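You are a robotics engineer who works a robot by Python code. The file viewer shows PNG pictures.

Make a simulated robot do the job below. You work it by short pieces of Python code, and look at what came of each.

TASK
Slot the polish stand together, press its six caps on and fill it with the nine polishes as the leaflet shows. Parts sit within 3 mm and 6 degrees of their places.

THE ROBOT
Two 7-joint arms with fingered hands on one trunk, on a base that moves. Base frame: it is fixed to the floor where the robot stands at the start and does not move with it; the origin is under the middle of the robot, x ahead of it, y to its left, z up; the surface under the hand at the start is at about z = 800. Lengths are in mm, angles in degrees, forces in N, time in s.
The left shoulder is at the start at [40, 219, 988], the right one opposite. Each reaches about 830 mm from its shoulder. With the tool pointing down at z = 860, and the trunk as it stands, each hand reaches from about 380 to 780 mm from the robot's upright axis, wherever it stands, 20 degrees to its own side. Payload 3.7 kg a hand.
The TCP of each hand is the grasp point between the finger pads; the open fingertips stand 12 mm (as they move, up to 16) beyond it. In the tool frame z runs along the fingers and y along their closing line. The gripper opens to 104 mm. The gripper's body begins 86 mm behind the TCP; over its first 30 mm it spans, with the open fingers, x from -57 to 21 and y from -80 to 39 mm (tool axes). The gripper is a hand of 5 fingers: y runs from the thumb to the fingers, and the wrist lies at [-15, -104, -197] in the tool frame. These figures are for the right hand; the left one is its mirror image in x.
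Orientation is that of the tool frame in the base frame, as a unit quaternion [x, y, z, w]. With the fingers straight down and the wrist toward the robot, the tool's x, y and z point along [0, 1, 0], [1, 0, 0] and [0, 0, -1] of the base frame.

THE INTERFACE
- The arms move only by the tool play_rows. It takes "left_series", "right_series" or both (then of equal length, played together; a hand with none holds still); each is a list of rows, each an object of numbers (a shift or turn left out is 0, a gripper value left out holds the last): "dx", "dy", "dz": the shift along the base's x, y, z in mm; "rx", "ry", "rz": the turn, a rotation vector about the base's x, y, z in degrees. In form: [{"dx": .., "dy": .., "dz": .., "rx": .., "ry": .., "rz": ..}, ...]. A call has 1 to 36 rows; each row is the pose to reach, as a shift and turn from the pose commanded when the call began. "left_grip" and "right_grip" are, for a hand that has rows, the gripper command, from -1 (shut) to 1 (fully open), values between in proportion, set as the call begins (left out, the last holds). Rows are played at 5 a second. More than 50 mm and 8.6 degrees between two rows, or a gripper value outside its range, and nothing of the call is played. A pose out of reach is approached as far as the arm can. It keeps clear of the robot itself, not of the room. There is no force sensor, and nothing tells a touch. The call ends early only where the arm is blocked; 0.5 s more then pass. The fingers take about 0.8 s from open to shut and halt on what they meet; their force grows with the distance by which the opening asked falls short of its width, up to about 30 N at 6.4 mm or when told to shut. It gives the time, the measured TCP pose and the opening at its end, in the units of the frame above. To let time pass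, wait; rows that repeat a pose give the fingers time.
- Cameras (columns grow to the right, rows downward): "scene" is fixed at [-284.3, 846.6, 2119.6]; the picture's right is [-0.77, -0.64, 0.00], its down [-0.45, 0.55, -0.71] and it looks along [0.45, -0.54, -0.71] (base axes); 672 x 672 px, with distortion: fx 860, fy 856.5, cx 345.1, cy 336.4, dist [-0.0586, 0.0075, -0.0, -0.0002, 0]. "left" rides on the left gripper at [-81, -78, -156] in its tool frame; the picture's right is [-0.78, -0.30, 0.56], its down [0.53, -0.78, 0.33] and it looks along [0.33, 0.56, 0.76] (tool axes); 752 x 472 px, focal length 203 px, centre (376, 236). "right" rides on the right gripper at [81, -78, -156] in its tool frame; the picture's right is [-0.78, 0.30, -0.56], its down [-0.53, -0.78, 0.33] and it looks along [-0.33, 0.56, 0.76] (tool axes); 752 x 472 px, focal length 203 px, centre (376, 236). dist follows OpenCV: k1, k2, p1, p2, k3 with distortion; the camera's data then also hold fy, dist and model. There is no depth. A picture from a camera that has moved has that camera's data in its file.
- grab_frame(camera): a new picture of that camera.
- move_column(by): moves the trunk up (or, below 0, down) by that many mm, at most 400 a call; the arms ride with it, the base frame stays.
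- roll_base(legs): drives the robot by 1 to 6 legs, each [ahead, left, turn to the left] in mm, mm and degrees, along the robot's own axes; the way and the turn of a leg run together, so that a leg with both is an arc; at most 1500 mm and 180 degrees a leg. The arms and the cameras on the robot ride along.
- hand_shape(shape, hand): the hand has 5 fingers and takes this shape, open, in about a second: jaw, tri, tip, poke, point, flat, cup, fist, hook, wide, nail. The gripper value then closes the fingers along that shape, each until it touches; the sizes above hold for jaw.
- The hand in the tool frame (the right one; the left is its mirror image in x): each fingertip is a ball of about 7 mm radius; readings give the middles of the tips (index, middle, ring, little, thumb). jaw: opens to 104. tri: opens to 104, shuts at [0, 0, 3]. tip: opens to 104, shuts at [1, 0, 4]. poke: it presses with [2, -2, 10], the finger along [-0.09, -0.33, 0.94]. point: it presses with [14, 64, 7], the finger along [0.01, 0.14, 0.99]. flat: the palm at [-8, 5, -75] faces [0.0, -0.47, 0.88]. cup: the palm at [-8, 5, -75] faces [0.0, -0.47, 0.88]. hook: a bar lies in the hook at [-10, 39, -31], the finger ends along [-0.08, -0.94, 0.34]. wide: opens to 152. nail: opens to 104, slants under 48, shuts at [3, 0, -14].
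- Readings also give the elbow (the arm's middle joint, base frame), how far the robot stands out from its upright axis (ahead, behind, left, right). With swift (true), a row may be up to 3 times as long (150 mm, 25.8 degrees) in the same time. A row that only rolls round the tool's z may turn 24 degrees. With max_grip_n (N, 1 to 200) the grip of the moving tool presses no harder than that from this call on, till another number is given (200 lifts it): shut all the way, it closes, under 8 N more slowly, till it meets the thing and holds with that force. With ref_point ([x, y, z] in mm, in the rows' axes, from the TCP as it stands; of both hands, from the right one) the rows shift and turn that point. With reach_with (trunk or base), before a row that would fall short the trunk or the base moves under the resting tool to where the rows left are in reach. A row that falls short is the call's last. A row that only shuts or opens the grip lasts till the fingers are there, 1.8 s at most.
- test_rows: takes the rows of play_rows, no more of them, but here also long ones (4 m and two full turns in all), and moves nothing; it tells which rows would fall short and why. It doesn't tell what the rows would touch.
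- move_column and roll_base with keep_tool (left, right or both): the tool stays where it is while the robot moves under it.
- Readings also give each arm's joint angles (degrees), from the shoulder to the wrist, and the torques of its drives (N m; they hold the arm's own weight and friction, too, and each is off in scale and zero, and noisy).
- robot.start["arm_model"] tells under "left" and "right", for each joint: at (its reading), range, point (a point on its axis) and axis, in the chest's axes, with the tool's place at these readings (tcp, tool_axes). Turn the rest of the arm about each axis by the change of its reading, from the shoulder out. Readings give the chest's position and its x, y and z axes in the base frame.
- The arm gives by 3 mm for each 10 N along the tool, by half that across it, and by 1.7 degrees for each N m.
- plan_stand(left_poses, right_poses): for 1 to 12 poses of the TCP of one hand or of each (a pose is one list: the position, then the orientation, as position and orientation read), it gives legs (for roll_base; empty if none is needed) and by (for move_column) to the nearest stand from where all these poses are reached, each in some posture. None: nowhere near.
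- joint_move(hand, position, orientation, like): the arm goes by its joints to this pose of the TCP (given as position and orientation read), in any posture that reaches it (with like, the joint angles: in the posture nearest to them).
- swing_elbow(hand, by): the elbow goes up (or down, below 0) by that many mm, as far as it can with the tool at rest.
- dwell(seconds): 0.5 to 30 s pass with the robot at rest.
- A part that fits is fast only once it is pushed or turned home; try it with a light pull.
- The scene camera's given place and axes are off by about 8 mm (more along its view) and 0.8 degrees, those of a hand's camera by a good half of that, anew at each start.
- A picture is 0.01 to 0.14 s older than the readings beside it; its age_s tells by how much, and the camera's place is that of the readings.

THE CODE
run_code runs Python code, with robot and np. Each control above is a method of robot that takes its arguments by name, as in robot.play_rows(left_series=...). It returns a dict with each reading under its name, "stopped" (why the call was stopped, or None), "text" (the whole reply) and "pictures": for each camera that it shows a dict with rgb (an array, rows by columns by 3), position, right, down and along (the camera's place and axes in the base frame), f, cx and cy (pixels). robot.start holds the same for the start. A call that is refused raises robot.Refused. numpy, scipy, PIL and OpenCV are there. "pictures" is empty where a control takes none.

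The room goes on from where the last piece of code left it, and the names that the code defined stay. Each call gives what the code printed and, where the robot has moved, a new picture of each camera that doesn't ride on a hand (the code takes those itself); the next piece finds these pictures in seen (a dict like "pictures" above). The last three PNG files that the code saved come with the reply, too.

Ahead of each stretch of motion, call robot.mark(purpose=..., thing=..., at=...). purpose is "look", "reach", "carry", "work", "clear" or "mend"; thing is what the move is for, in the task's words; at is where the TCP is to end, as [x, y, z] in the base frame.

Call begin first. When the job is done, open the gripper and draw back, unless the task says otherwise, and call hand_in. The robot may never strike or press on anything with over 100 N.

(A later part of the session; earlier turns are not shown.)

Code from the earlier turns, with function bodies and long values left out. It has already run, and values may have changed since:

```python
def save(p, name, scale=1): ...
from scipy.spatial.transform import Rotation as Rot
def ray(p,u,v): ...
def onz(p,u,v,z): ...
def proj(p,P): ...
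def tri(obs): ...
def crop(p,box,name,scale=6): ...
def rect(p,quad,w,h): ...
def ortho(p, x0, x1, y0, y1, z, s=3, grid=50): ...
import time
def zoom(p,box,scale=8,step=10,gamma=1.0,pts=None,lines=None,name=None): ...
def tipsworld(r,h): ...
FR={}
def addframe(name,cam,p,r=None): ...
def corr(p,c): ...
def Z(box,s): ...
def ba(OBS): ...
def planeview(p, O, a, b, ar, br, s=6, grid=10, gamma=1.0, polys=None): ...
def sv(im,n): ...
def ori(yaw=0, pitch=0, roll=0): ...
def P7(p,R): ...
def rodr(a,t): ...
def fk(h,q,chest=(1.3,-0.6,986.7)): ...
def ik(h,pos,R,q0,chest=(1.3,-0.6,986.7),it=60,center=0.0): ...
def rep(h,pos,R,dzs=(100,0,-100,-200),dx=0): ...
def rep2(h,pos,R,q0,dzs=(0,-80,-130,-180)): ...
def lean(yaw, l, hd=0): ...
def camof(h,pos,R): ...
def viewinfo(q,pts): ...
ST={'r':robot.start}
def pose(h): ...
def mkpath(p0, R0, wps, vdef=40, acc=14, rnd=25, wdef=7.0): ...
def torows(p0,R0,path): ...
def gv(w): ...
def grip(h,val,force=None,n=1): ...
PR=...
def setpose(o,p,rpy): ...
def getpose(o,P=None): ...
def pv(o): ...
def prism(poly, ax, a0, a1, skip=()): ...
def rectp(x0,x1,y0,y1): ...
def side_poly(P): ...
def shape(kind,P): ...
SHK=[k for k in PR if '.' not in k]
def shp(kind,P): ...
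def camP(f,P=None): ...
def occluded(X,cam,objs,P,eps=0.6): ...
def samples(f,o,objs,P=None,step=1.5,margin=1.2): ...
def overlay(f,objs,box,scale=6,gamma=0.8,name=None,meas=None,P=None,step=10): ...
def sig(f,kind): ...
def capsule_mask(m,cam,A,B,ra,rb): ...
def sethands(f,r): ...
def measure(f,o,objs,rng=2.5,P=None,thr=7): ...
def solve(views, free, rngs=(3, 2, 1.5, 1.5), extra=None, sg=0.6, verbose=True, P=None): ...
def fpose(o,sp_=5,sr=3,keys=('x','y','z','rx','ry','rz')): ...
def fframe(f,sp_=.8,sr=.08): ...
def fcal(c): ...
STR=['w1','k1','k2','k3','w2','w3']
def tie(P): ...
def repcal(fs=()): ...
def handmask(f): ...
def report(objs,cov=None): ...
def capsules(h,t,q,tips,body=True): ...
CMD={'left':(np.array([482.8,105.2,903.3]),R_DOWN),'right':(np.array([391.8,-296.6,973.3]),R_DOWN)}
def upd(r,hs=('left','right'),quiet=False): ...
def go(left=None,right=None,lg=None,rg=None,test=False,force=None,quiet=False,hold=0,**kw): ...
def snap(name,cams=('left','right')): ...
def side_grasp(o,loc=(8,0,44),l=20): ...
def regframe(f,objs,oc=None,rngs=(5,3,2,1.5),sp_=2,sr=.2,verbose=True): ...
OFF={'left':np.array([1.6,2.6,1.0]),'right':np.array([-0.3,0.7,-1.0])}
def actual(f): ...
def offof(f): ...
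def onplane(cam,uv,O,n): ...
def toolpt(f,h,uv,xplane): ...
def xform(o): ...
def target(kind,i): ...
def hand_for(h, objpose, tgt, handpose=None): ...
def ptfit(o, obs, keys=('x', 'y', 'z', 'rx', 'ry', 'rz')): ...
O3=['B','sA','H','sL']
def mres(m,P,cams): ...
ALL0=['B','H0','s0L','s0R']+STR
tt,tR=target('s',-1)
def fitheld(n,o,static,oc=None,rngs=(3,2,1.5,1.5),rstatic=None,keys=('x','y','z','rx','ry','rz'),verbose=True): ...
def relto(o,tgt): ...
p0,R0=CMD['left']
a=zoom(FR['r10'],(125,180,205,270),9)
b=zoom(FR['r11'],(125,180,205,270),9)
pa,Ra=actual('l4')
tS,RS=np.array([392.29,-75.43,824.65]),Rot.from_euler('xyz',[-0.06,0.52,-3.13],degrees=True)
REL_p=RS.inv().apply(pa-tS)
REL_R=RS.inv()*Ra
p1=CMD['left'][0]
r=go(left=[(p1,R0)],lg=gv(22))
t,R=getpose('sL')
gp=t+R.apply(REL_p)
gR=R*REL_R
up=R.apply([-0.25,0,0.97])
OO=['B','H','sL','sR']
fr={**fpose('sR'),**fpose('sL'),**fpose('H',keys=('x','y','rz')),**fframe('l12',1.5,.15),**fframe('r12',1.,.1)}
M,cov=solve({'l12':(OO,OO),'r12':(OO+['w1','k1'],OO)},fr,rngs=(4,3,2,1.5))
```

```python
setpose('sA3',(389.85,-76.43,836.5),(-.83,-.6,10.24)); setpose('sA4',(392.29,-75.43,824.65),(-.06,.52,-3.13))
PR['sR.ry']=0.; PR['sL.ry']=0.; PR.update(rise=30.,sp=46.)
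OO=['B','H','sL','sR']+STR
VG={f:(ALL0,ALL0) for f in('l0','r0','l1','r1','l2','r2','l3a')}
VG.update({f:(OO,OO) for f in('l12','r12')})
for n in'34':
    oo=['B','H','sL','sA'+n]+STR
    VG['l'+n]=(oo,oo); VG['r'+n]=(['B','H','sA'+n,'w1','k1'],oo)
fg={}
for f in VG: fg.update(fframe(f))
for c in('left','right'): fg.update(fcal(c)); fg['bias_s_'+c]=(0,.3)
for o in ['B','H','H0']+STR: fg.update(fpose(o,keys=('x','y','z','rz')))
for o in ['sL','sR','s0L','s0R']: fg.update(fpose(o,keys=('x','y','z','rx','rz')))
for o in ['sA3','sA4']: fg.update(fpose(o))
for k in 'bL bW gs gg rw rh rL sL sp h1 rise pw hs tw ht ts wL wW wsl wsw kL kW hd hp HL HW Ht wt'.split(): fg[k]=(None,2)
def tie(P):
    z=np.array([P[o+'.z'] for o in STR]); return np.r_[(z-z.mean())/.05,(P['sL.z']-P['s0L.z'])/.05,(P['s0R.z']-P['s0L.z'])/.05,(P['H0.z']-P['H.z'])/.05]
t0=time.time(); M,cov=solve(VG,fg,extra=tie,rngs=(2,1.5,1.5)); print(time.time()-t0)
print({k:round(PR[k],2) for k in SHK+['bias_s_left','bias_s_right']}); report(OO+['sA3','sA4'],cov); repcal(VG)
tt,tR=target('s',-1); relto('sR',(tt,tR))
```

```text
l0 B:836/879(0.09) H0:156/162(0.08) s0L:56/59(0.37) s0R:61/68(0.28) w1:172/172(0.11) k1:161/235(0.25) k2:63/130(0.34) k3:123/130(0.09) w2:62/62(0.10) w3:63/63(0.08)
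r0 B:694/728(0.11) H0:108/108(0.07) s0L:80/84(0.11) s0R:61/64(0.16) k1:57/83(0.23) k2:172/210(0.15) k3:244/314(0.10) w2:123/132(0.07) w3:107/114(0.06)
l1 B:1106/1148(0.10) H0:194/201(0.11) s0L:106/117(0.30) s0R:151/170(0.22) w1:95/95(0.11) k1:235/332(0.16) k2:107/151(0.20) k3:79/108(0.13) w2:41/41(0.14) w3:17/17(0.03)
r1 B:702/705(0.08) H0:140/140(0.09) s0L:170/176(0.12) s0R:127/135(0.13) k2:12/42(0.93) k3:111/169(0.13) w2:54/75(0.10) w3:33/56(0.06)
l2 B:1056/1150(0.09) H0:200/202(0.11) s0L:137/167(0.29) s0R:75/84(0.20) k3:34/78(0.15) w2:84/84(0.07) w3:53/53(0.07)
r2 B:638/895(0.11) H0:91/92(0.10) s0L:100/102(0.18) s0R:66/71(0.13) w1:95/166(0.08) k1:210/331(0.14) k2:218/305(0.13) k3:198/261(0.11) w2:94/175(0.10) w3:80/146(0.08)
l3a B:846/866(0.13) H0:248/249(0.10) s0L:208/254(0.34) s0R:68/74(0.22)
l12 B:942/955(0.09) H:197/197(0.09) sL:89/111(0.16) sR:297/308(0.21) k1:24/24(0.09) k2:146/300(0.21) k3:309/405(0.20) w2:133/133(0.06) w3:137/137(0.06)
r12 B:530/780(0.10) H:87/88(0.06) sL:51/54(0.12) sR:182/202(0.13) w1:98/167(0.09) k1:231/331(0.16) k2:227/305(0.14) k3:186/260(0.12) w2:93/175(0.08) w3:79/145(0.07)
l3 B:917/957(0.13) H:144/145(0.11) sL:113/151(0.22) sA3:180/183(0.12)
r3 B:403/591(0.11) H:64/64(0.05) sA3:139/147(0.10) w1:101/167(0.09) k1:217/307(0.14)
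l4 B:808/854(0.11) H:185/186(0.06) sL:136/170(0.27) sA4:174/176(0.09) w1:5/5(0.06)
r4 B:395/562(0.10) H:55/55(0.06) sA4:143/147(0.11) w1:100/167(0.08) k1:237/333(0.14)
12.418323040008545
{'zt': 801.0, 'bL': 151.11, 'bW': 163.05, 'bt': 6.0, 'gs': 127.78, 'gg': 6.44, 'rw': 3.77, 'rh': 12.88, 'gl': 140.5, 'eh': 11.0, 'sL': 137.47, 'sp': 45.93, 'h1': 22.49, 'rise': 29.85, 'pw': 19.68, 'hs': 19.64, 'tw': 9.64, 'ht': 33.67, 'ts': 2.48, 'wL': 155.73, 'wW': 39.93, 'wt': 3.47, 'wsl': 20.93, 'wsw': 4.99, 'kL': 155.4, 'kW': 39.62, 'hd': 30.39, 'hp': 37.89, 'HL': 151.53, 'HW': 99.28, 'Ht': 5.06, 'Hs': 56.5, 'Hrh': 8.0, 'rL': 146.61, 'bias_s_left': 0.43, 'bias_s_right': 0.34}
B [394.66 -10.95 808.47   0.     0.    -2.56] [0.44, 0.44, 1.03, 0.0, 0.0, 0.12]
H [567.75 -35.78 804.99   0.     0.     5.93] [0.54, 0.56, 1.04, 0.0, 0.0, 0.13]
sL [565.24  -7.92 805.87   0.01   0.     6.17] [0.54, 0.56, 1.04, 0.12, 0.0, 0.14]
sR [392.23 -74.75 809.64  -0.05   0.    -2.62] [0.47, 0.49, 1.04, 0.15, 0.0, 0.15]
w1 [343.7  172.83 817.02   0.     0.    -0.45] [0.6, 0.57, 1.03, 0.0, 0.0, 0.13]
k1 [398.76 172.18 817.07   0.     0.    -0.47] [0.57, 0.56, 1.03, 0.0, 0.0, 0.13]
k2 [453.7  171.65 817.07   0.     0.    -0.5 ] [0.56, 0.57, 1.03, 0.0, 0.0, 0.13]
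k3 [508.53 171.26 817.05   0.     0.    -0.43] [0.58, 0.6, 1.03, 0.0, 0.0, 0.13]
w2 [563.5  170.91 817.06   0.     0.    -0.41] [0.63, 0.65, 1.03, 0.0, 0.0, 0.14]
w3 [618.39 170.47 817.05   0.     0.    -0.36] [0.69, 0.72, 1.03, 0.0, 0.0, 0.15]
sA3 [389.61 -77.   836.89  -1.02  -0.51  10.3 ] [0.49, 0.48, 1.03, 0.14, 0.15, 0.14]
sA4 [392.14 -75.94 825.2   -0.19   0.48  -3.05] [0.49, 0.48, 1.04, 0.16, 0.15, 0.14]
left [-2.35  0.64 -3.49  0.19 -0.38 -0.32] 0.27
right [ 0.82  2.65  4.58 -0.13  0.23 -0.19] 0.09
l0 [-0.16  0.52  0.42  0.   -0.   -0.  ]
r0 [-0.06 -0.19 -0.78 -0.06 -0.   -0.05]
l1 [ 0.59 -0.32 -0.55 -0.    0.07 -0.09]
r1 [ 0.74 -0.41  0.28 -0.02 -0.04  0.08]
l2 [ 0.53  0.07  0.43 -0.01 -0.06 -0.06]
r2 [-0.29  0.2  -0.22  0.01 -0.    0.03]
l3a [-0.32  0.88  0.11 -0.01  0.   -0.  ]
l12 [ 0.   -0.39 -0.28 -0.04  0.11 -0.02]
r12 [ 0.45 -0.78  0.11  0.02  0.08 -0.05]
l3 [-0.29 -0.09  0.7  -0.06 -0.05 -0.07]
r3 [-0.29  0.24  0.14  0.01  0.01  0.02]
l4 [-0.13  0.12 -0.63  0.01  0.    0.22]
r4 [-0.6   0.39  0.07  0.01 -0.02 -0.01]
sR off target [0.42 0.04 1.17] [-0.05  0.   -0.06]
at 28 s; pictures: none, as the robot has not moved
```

```python
pa,Ra=actual('l4'); tS,RS=getpose('sA4'); REL_p=RS.inv().apply(pa-tS); REL_R=RS.inv()*Ra
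t,R=getpose('sL'); gp=t+R.apply(REL_p); gR=R*REL_R; OFF['left']=np.array([-0.6,0.8,0.])
go(left=[(gp-OFF['left'],gR,20)])
robot.mark(purpose='carry',thing='left side of the polish stand',at=[406,53,851])
p0,R0=CMD['left']
r=go(left=[(p0,R0)],lg=-1,force=30); print(r['left_fingertips'])
tt,tR=target('s',1); tt=tt+[0,0,1.1]
pe,Re=hand_for('left',getpose('sL'),(tt+[0,0,18],tR)); print(pe)
r=go(left=[(p0+[0,0,42],R0,14),(pe+[0,0,20],Re,35),(pe,Re,8)],rnd=16); print(r['left_fingertips'])
snap('13'); setpose('sA',tt+[0,0,18],tR.as_euler('xyz',degrees=True))
M=fitheld('13','sA',['B','sR'],rstatic=['B','sR','w1'],rngs=(6,4,3,2,1.5)); relto('sA',(tt,tR)); print(offof('l13'))
OO=['B','sR','sA','H']
overlay('l13',OO,(290,100,560,420),4,name='a.png',meas=M); overlay('r13',OO,(30,20,400,270),4,name='b.png',meas=M)
```

```text
left t 29.3 p [573.3  -7.7 847.3] -cmd [-1.7  0.4 -0. ] [-0.13  0.18  0.04] w 22.8 q [92.7, 12.7, -54.9, 64.6, 90.5, -85.2, -50.4] tq [15.01, 1.56, 5.66, 0.74, 0.04, 0.91, 0.32] el [351.5, 272.6, 887.9]
left t 31.0 p [573.2  -7.4 847.4] -cmd [-1.8  0.7  0.1] [-0.23  0.29  0.02] w 0.0 q [92.7, 12.7, -54.9, 64.6, 90.6, -85.2, -50.4] tq [15.61, 0.31, 5.64, 0.18, -0.01, 0.76, 0.28] el [351.5, 272.6, 887.9]
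[[-6.6, 6.0, 4.8], [12.2, 3.8, 2.7], [27.0, 2.3, 0.5], [43.6, 3.2, -12.0], [-1.2, -6.6, 2.0]]
[407.09529924  51.24537267 869.00819926]
left t 33.9 p [406.2  51.6 868.1] -cmd [-0.9  0.4 -0.9] [ 0.08 -0.01  0.16] w 0.0 q [89.4, 31.5, -46.9, 105.4, 104.1, -90.9, -32.5] tq [12.17, 1.31, 5.74, -1.74, -0.21, 0.91, 0.3] el [317.9, 372.8, 862.3]
[[-4.7, 7.2, 3.7], [12.2, 3.8, 2.7], [27.2, 1.5, 0.6], [43.6, 3.2, -12.0], [-1.2, -6.6, 2.0]]
l13 B:297/348(0.10) sR:66/67(0.25) sA:184/184(0.20)
r13 B:510/650(0.13) sR:187/202(0.13) w1:83/144(0.06) sA:261/262(0.11)
sA [399.88  53.47 826.69   3.64  -1.95   1.34] [0.08, 0.08, 0.09, 0.15, 0.09, 0.08]
sA off target [ 2.34  0.69 17.12] [ 3.7  -1.83  3.95]
(array([-1.04868831, -0.2852211 , -1.76825572]), array([ 0.2403981 , -0.07652254,  0.0366592 ]))
at 34 s; pictures: scene, a.png, b.png
```

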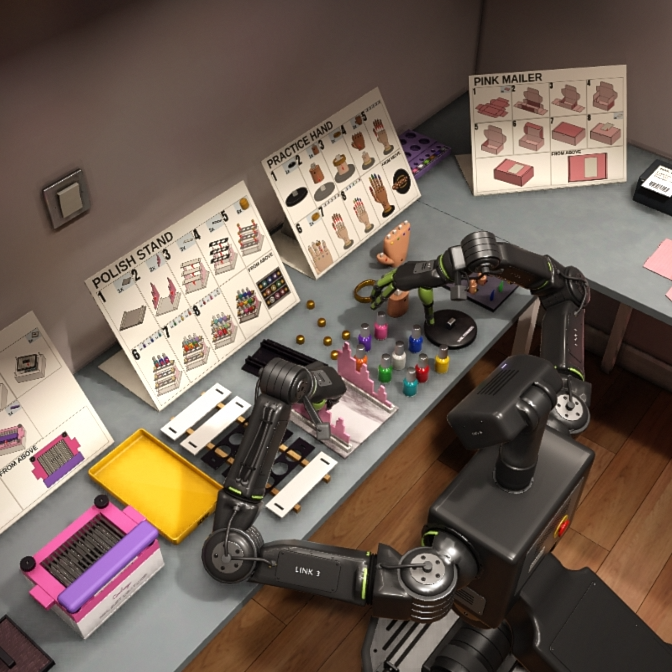

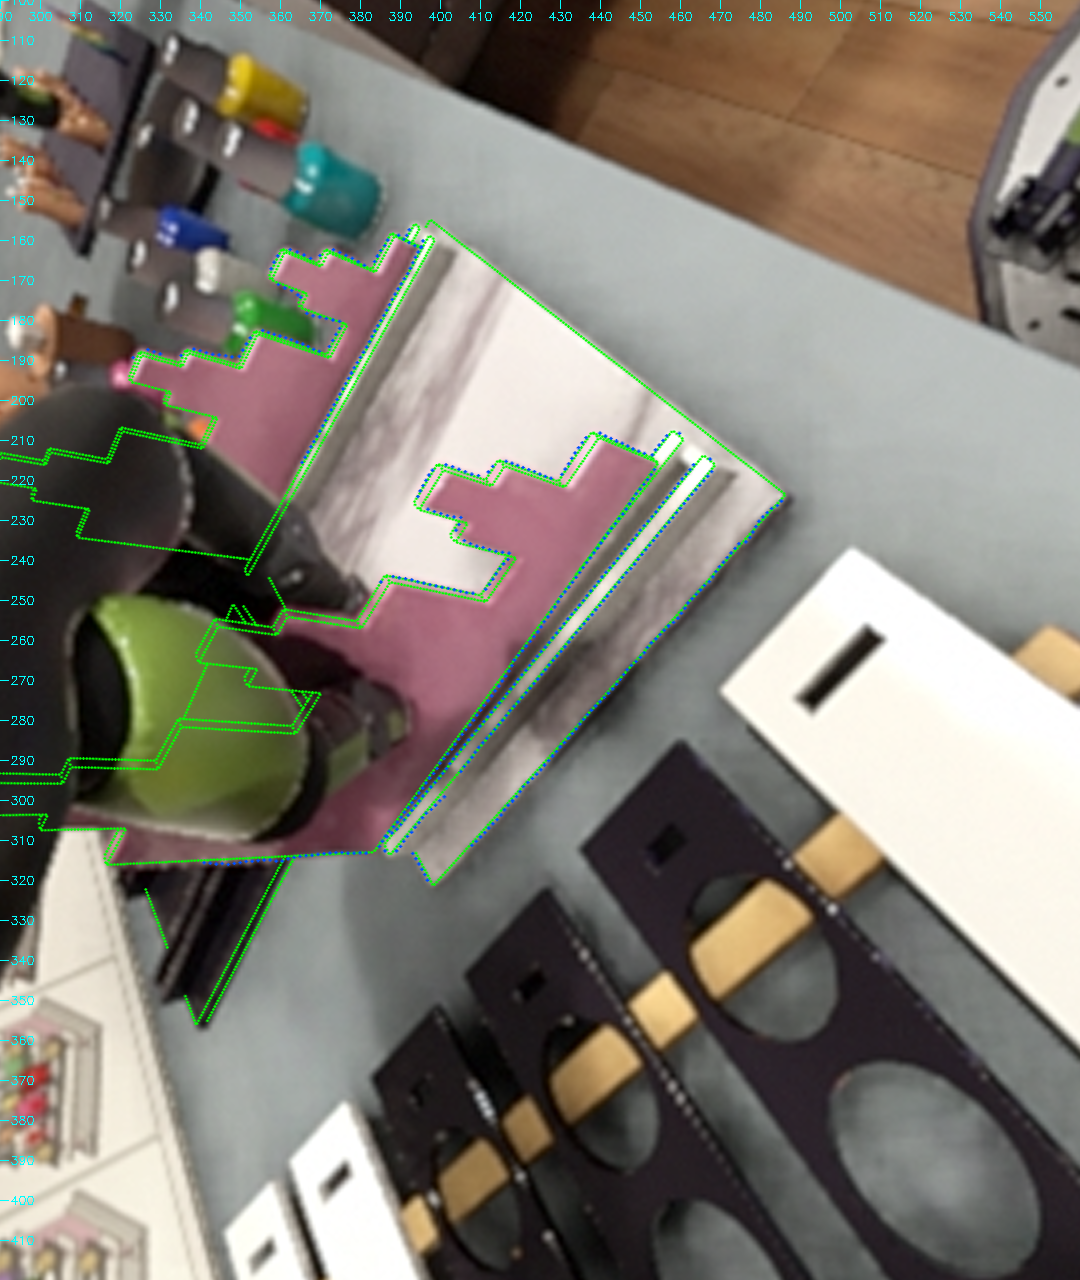

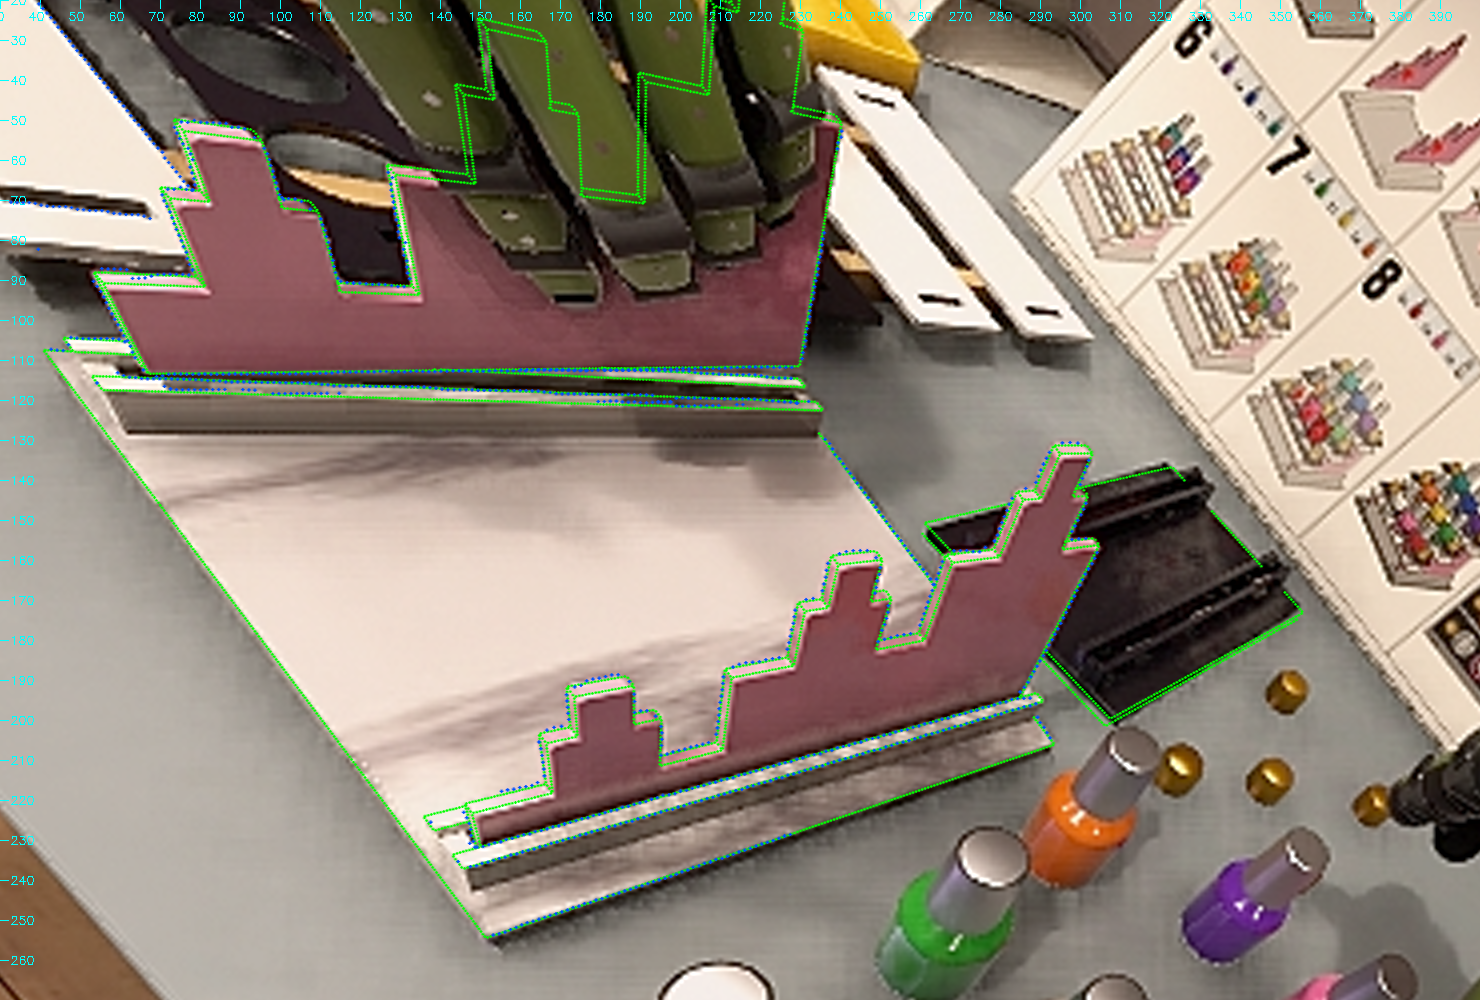

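```python
upd(robot.swing_elbow(hand='left',by=55),('left',))
pe,Re=hand_for('left',getpose('sA'),(tt+tR.apply([0.4,0,13.5]),tR)); print(pe)
go(left=[(pe,Re,8)])
snap('14'); setpose('sA',tt+[0,0,14],tR.as_euler('xyz',degrees=True))
M=fitheld('14','sA',['B','sR'],rstatic=['B','sR','w1'],rngs=(4,3,2,1.5)); relto('sA',(tt,tR)); print(offof('l14'))
overlay('l14',OO,(290,130,520,350),5,name='a.png'); overlay('r14',OO,(30,30,270,150),6,name='b.png')
```

```text
left t 35.0 p [406.1  51.8 868.1] -cmd [-1.   0.6 -0.9] [ 0.08 -0.01  0.16] w 0.0 q [102.4, 39.1, -66.0, 105.9, 114.0, -77.1, -37.2] tq [11.21, 0.91, 6.58, -3.08, -0.14, 0.8, 0.26] el [293.0, 405.6, 926.0]
[406.51144714  52.76382828 865.18874509]
left t 36.9 p [405.7  53.9 866.2] -cmd [-0.8  1.1  1. ] [-0.01  0.05  0.02] w 0.0 q [98.7, 40.2, -63.6, 104.4, 117.9, -76.7, -43.0] tq [12.3, 0.06, 5.92, -2.39, -0.06, 0.9, 0.27] el [291.4, 410.1, 904.0]
l14 B:272/329(0.21) sR:58/58(0.24) sA:172/179(0.18)
r14 B:529/675(0.14) sR:185/202(0.15) w1:72/110(0.08) sA:302/309(0.21)
sA [396.71  56.01 823.68   1.52   1.4   -6.3 ] [0.09, 0.08, 0.09, 0.16, 0.09, 0.09]
sA off target [-0.94  3.08 14.11] [ 1.57  1.35 -3.77]
(array([-0.03006828,  2.07060026,  0.89701198]), array([ 0.32170872, -0.04931924,  0.10949984]))
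at 37 s; pictures: scene, a.png, b.png
```

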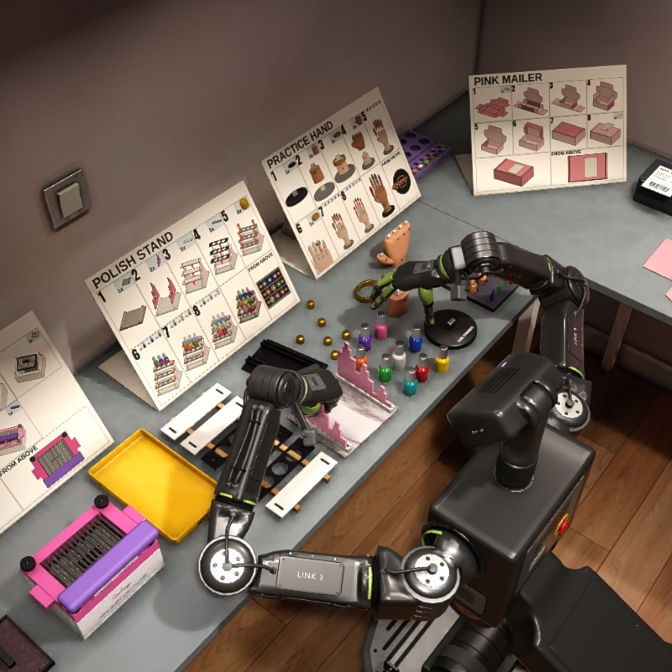

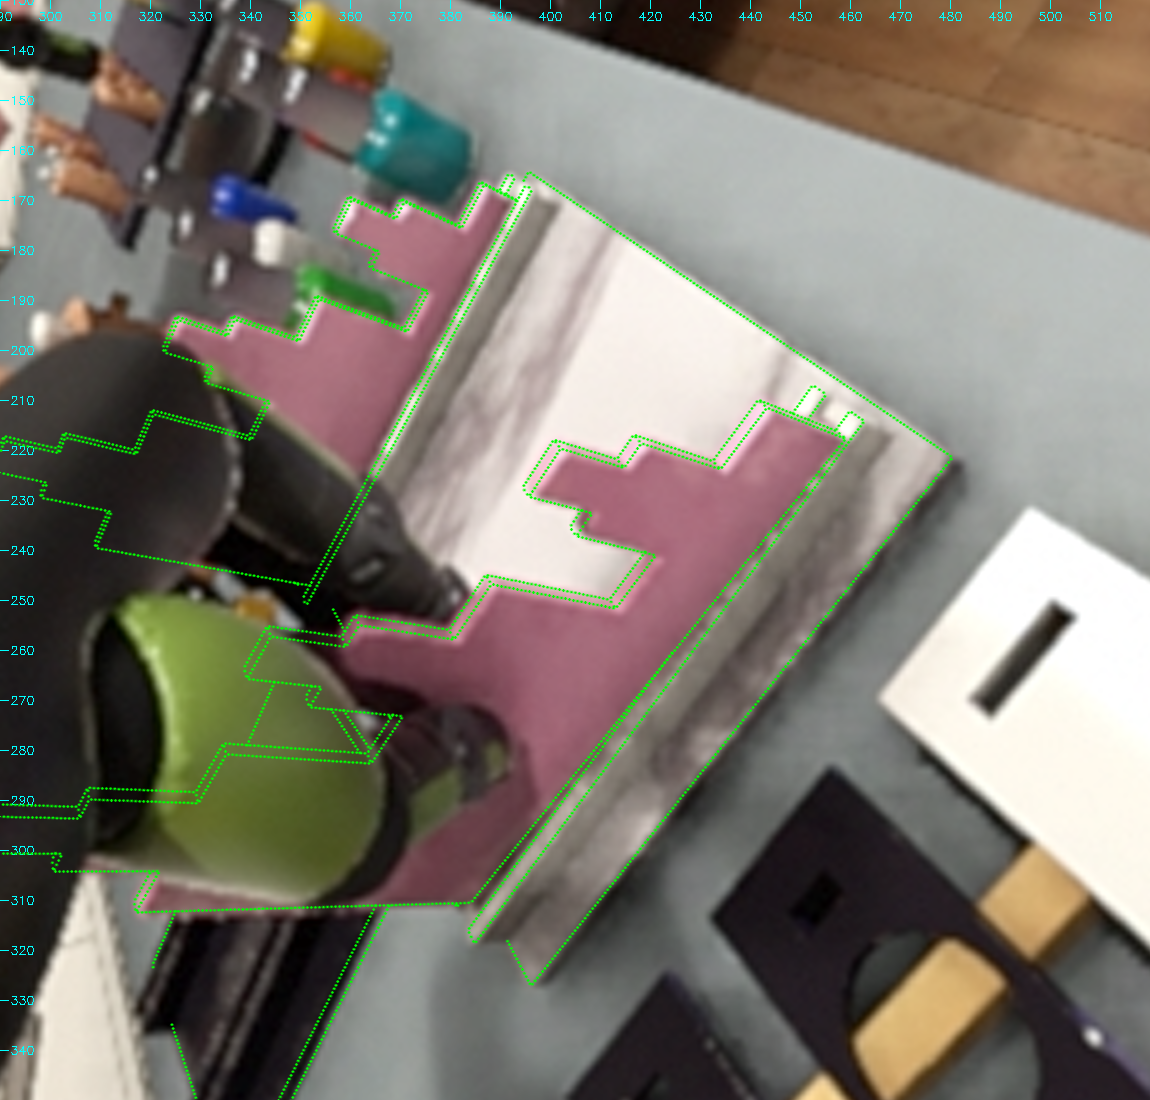

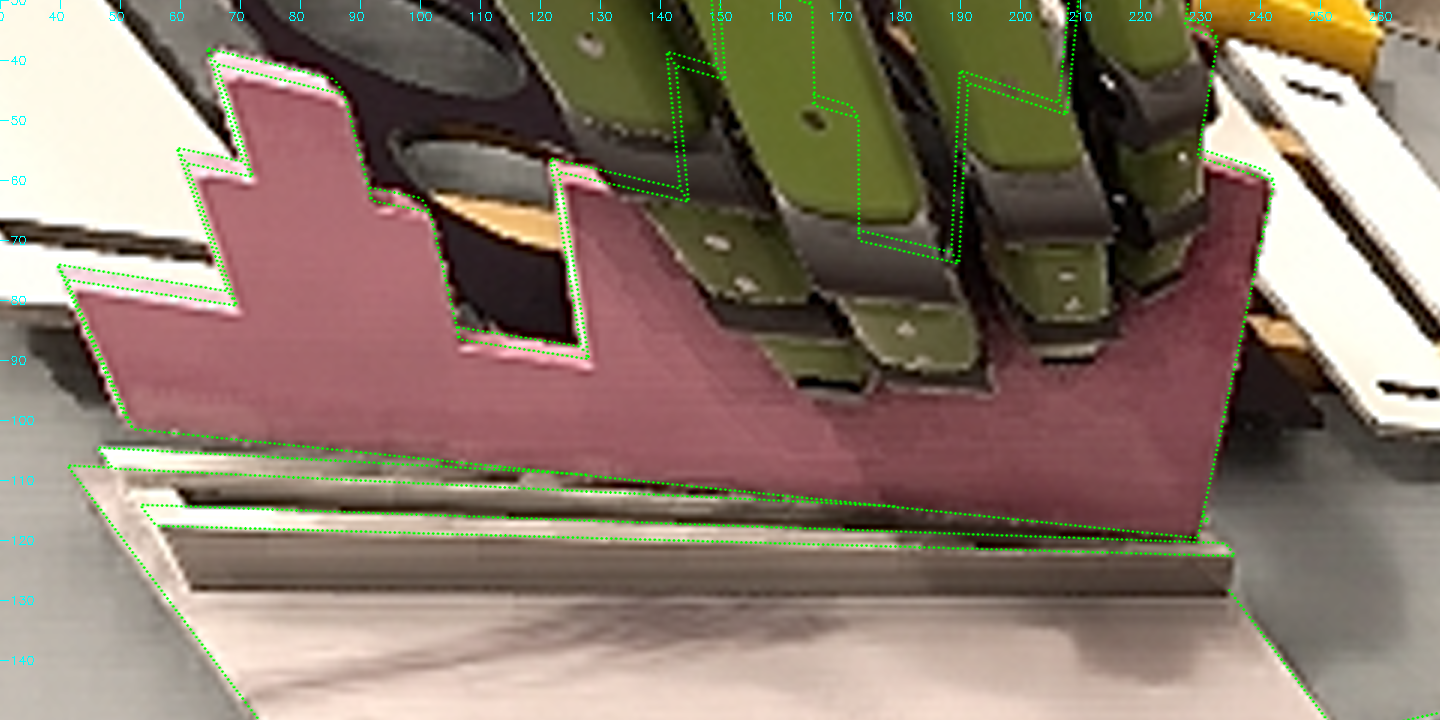

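```python
print(ST['r']['left_fingertips'])
def inhand(f,o):
    pa,Ra=actual(f); t,R=getpose(o); rel=R.inv()*Ra
    return R.inv().apply(pa-t).round(2), np.degrees((rel*REL_R.inv()).as_rotvec()).round(2)
print('14',inhand('l14','sA'))
snap('15'); M=fitheld('15','sA',['B','sR'],rstatic=['B','sR','w1'],rngs=(3,2,1.5),verbose=False); print('15',inhand('l15','sA')); relto('sA',(tt,tR))
ims=[zoom(FR[f],(330,190,480,330),3,gamma=.7) for f in('l4','l13','l14')]
sv(np.hstack(ims),'a.png')
```

```text
[[-7.3, 6.4, 3.5], [9.6, 3.8, 3.0], [26.6, 2.2, 0.9], [43.6, 3.2, -12.0], [-1.0, -6.6, 2.6]]
14 (array([ 8.8 ,  1.04, 42.62]), array([-4.96,  0.28, -0.14]))
sA [396.6   56.01 823.67   1.45   1.48  -6.3 ] [0.08, 0.08, 0.09, 0.14, 0.09, 0.09]
15 (array([ 8.79,  0.97, 42.61]), array([-4.89,  0.21, -0.13]))
sA off target [-1.04  3.08 14.1 ] [ 1.5   1.44 -3.77]
at 37 s; pictures: a.png
```

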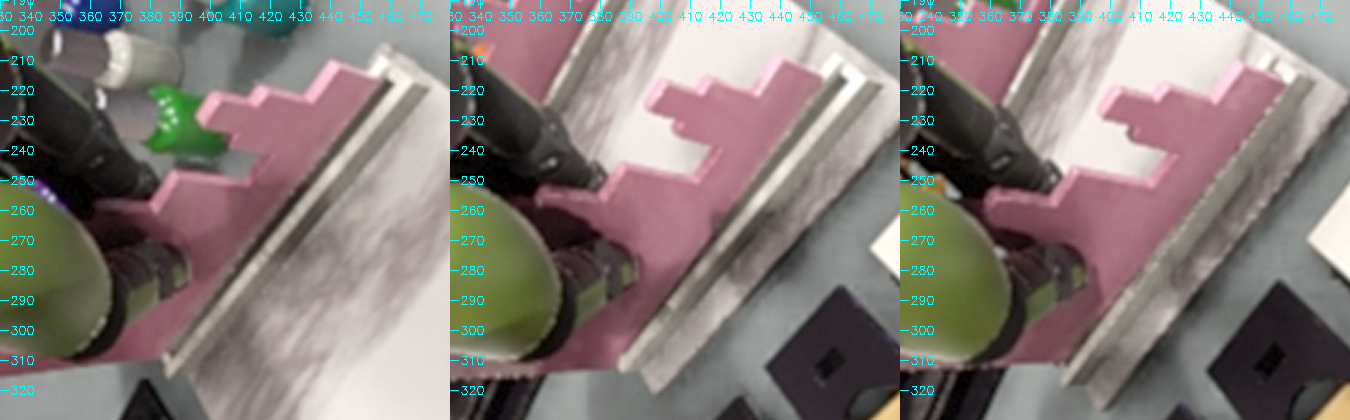

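```python
pe,Re=hand_for('left',getpose('sA'),(tt+tR.apply([0.4,0,13.2]),tR)); print(pe)
r=go(left=[(pe,Re,6)]); print(r['left_fingertips'])
snap('16'); setpose('sA',tt+[0,0,13.2],tR.as_euler('xyz',degrees=True))
M=fitheld('16','sA',['B','sR'],rstatic=['B','sR','w1'],rngs=(4,3,2,1.5)); relto('sA',(tt,tR)); print(offof('l16'),inhand('l16','sA'))
overlay('r16',OO,(30,30,270,150),6,name='b.png')
```

```text
[406.97367413  51.38467553 864.58265388]
left t 38.4 p [404.6  52.1 866.4] -cmd [-2.4  0.7  1.8] [ 0.3   0.05 -0.23] w 0.0 q [100.7, 42.2, -65.6, 107.2, 116.7, -72.6, -39.4] tq [10.83, -0.04, 6.66, -2.88, -0.17, 0.93, 0.22] el [282.0, 419.0, 912.4]
[[-7.3, 6.4, 3.5], [9.6, 3.8, 3.0], [26.6, 2.2, 0.9], [43.6, 3.2, -12.0], [-1.0, -6.6, 2.6]]
l16 B:310/356(0.18) sR:63/63(0.15) sA:171/186(0.11)
r16 B:439/545(0.11) sR:186/202(0.14) w1:93/127(0.10) sA:292/295(0.13)
sA [395.94  53.39 823.31  -0.24   0.59  -3.09] [0.09, 0.08, 0.09, 0.15, 0.09, 0.09]
sA off target [-1.59  0.44 13.74] [-0.24  0.59 -0.53]
(array([-2.71534585,  1.57228505,  1.30407542]), array([ 0.50005312,  0.04984311, -0.17350009])) (array([ 7.89, -0.17, 42.66]), array([-4.47, -0.32,  0.08]))
at 38 s; pictures: scene, b.png
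```

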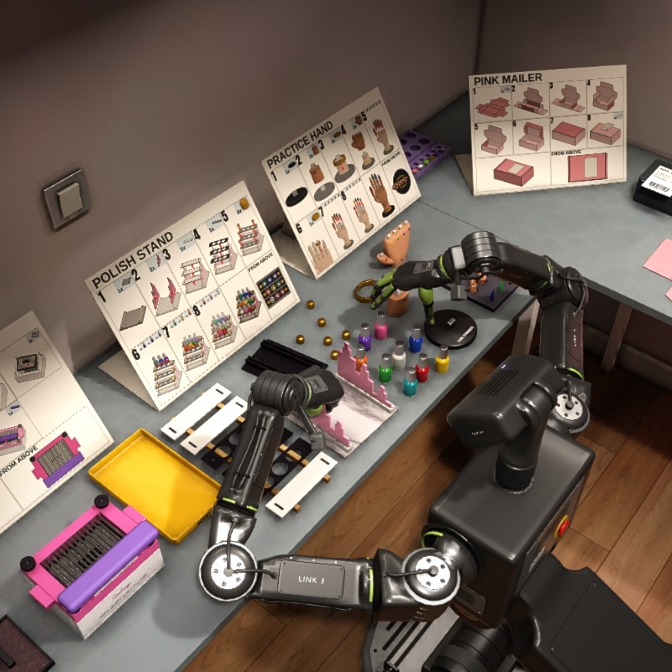

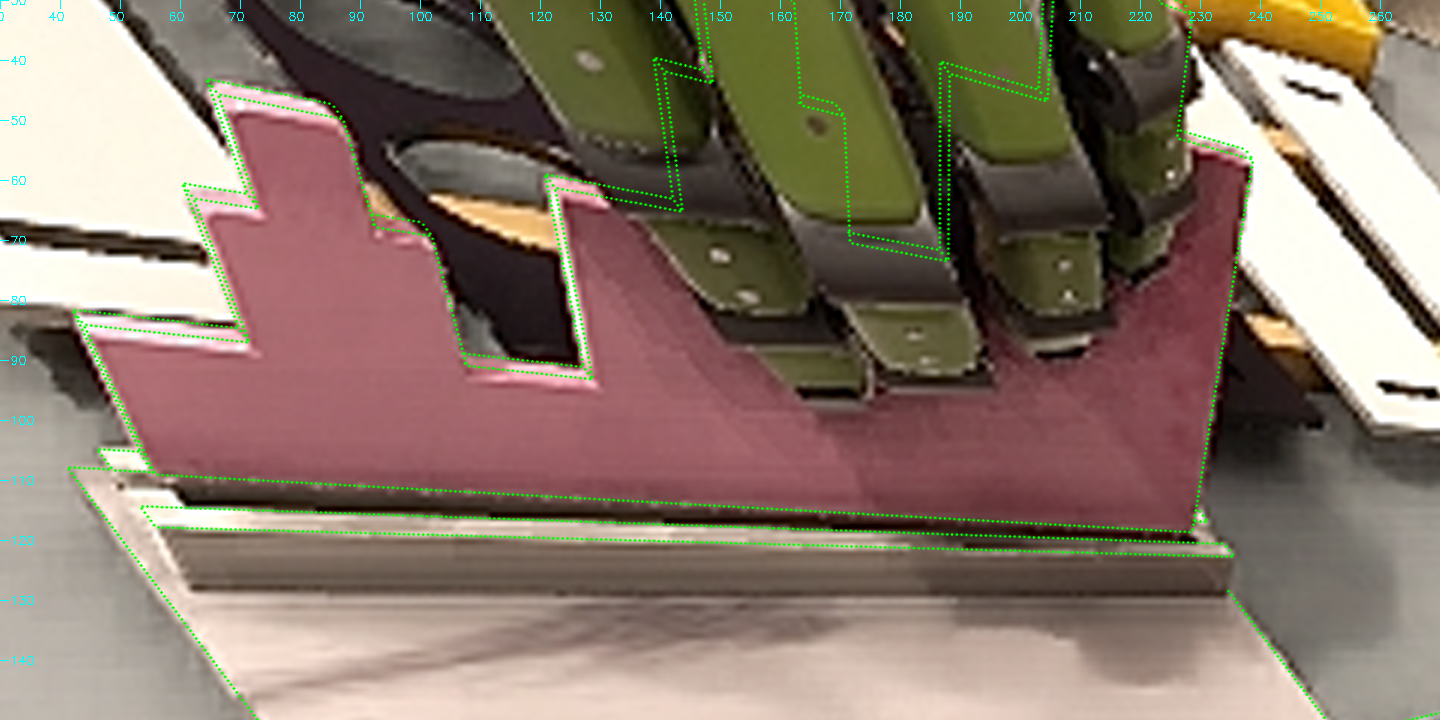

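```python
robot.mark(purpose='work',thing='left side of the polish stand',at=[406,52,851])
src=getpose('sA')
def st_(x,y,z,pitch=0): return hand_for('left',src,(tt+tR.apply([x,y,z]),tR*Rot.from_euler('y',pitch,degrees=True)))
W=[(*st_(-0.9,0,13,1.5),3),(*st_(-0.7,0,9.3,2.6),3),(*st_(1.1,0,8.8,2.6),2.5),(*st_(0.8,0,3,0),3)]
go(left=W,rnd=.8)
snap('17'); setpose('sA',tt+[0,0,4],tR.as_euler('xyz',degrees=True))
M=fitheld('17','sA',['B','sR'],rstatic=['B','sR','w1'],rngs=(4,3,2,1.5)); relto('sA',(tt,tR)); print(offof('l17'),inhand('l17','sA'))
overlay('r17',OO,(30,30,270,150),6,name='b.png')
```

```text
left t 40.8 p [406.5  52.6 853.8] -cmd [-2.4  1.8 -0.1] [ 0.13  0.22 -0.02] w 0.0 q [99.6, 42.4, -66.1, 108.4, 114.8, -71.5, -38.9] tq [10.52, 1.36, 6.2, -3.11, -0.73, 1.37, 0.11] el [282.8, 421.0, 908.0]
l17 B:319/365(0.18) sR:75/75(0.17) sA:93/97(0.26)
r17 B:441/546(0.12) sR:187/202(0.15) w1:87/144(0.09) sA:163/176(0.17)
sA [397.72  52.43 812.83   0.29   1.67  -2.55] [0.11, 0.21, 0.16, 0.3, 0.15, 0.12]
sA off target [ 0.23 -0.44  3.26] [ 0.29  1.67 -0.  ]
(array([-1.82595179,  1.84973179, -0.14723142]), array([ 0.28183686,  0.16132533, -0.02708689])) (array([ 8.16,  0.83, 41.22]), array([-4.99, -1.9 ,  0.15]))
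at 41 s; pictures: scene, b.png
```

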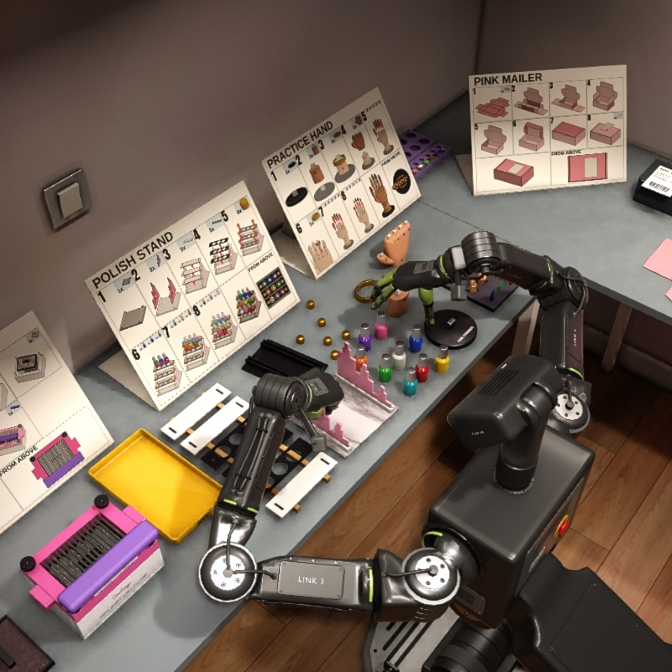

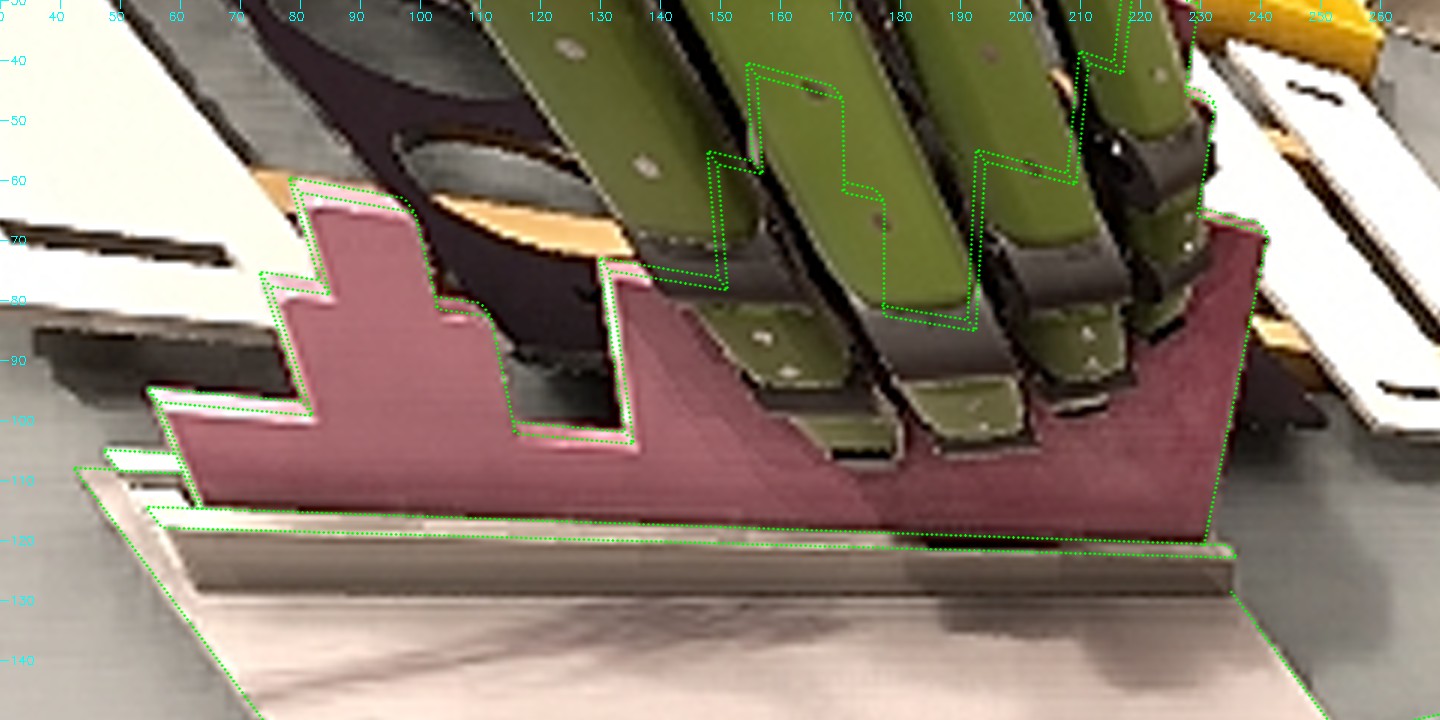

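```python
src=getpose('sA')
pe,Re=st_(0.5,-0.6,-6,0.2)
go(left=[(pe,Re,3)])
snap('18'); setpose('sA',tt+[0,0,0],tR.as_euler('xyz',degrees=True))
M=fitheld('18','sA',['B','sR'],rstatic=['B','sR','w1'],rngs=(4,3,2,1.5)); relto('sA',(tt,tR)); print(offof('l18'),inhand('l18','sA'))
overlay('r18',OO,(30,30,270,150),6,name='b.png')
```

```text
left t 41.8 p [406.5  52.  850.1] -cmd [-1.6  1.1  5.1] [-0.3   0.01 -0.08] w 0.0 q [98.5, 43.6, -65.8, 110.4, 113.4, -69.8, -39.2] tq [7.14, 0.62, 2.53, -2.13, -0.78, -0.08, 0.2] el [279.9, 426.7, 900.7]
l18 B:328/367(0.17) sR:76/76(0.19) sA:92/100(0.19)
r18 B:429/544(0.11) sR:186/202(0.13) w1:88/140(0.09) sA:163/166(0.15)
sA [397.86  52.3  809.19  -0.4    0.15  -2.64] [0.12, 0.21, 0.16, 0.28, 0.16, 0.12]
sA off target [ 0.38 -0.57 -0.39] [-0.4   0.15 -0.08]
(array([-1.08394516,  1.83081374,  6.34868173]), array([-0.07059596,  0.03320355, -0.02210875])) (array([ 9.05,  0.53, 42.16]), array([-4.93, -1.99,  0.23]))
at 42 s; pictures: scene, b.png
```

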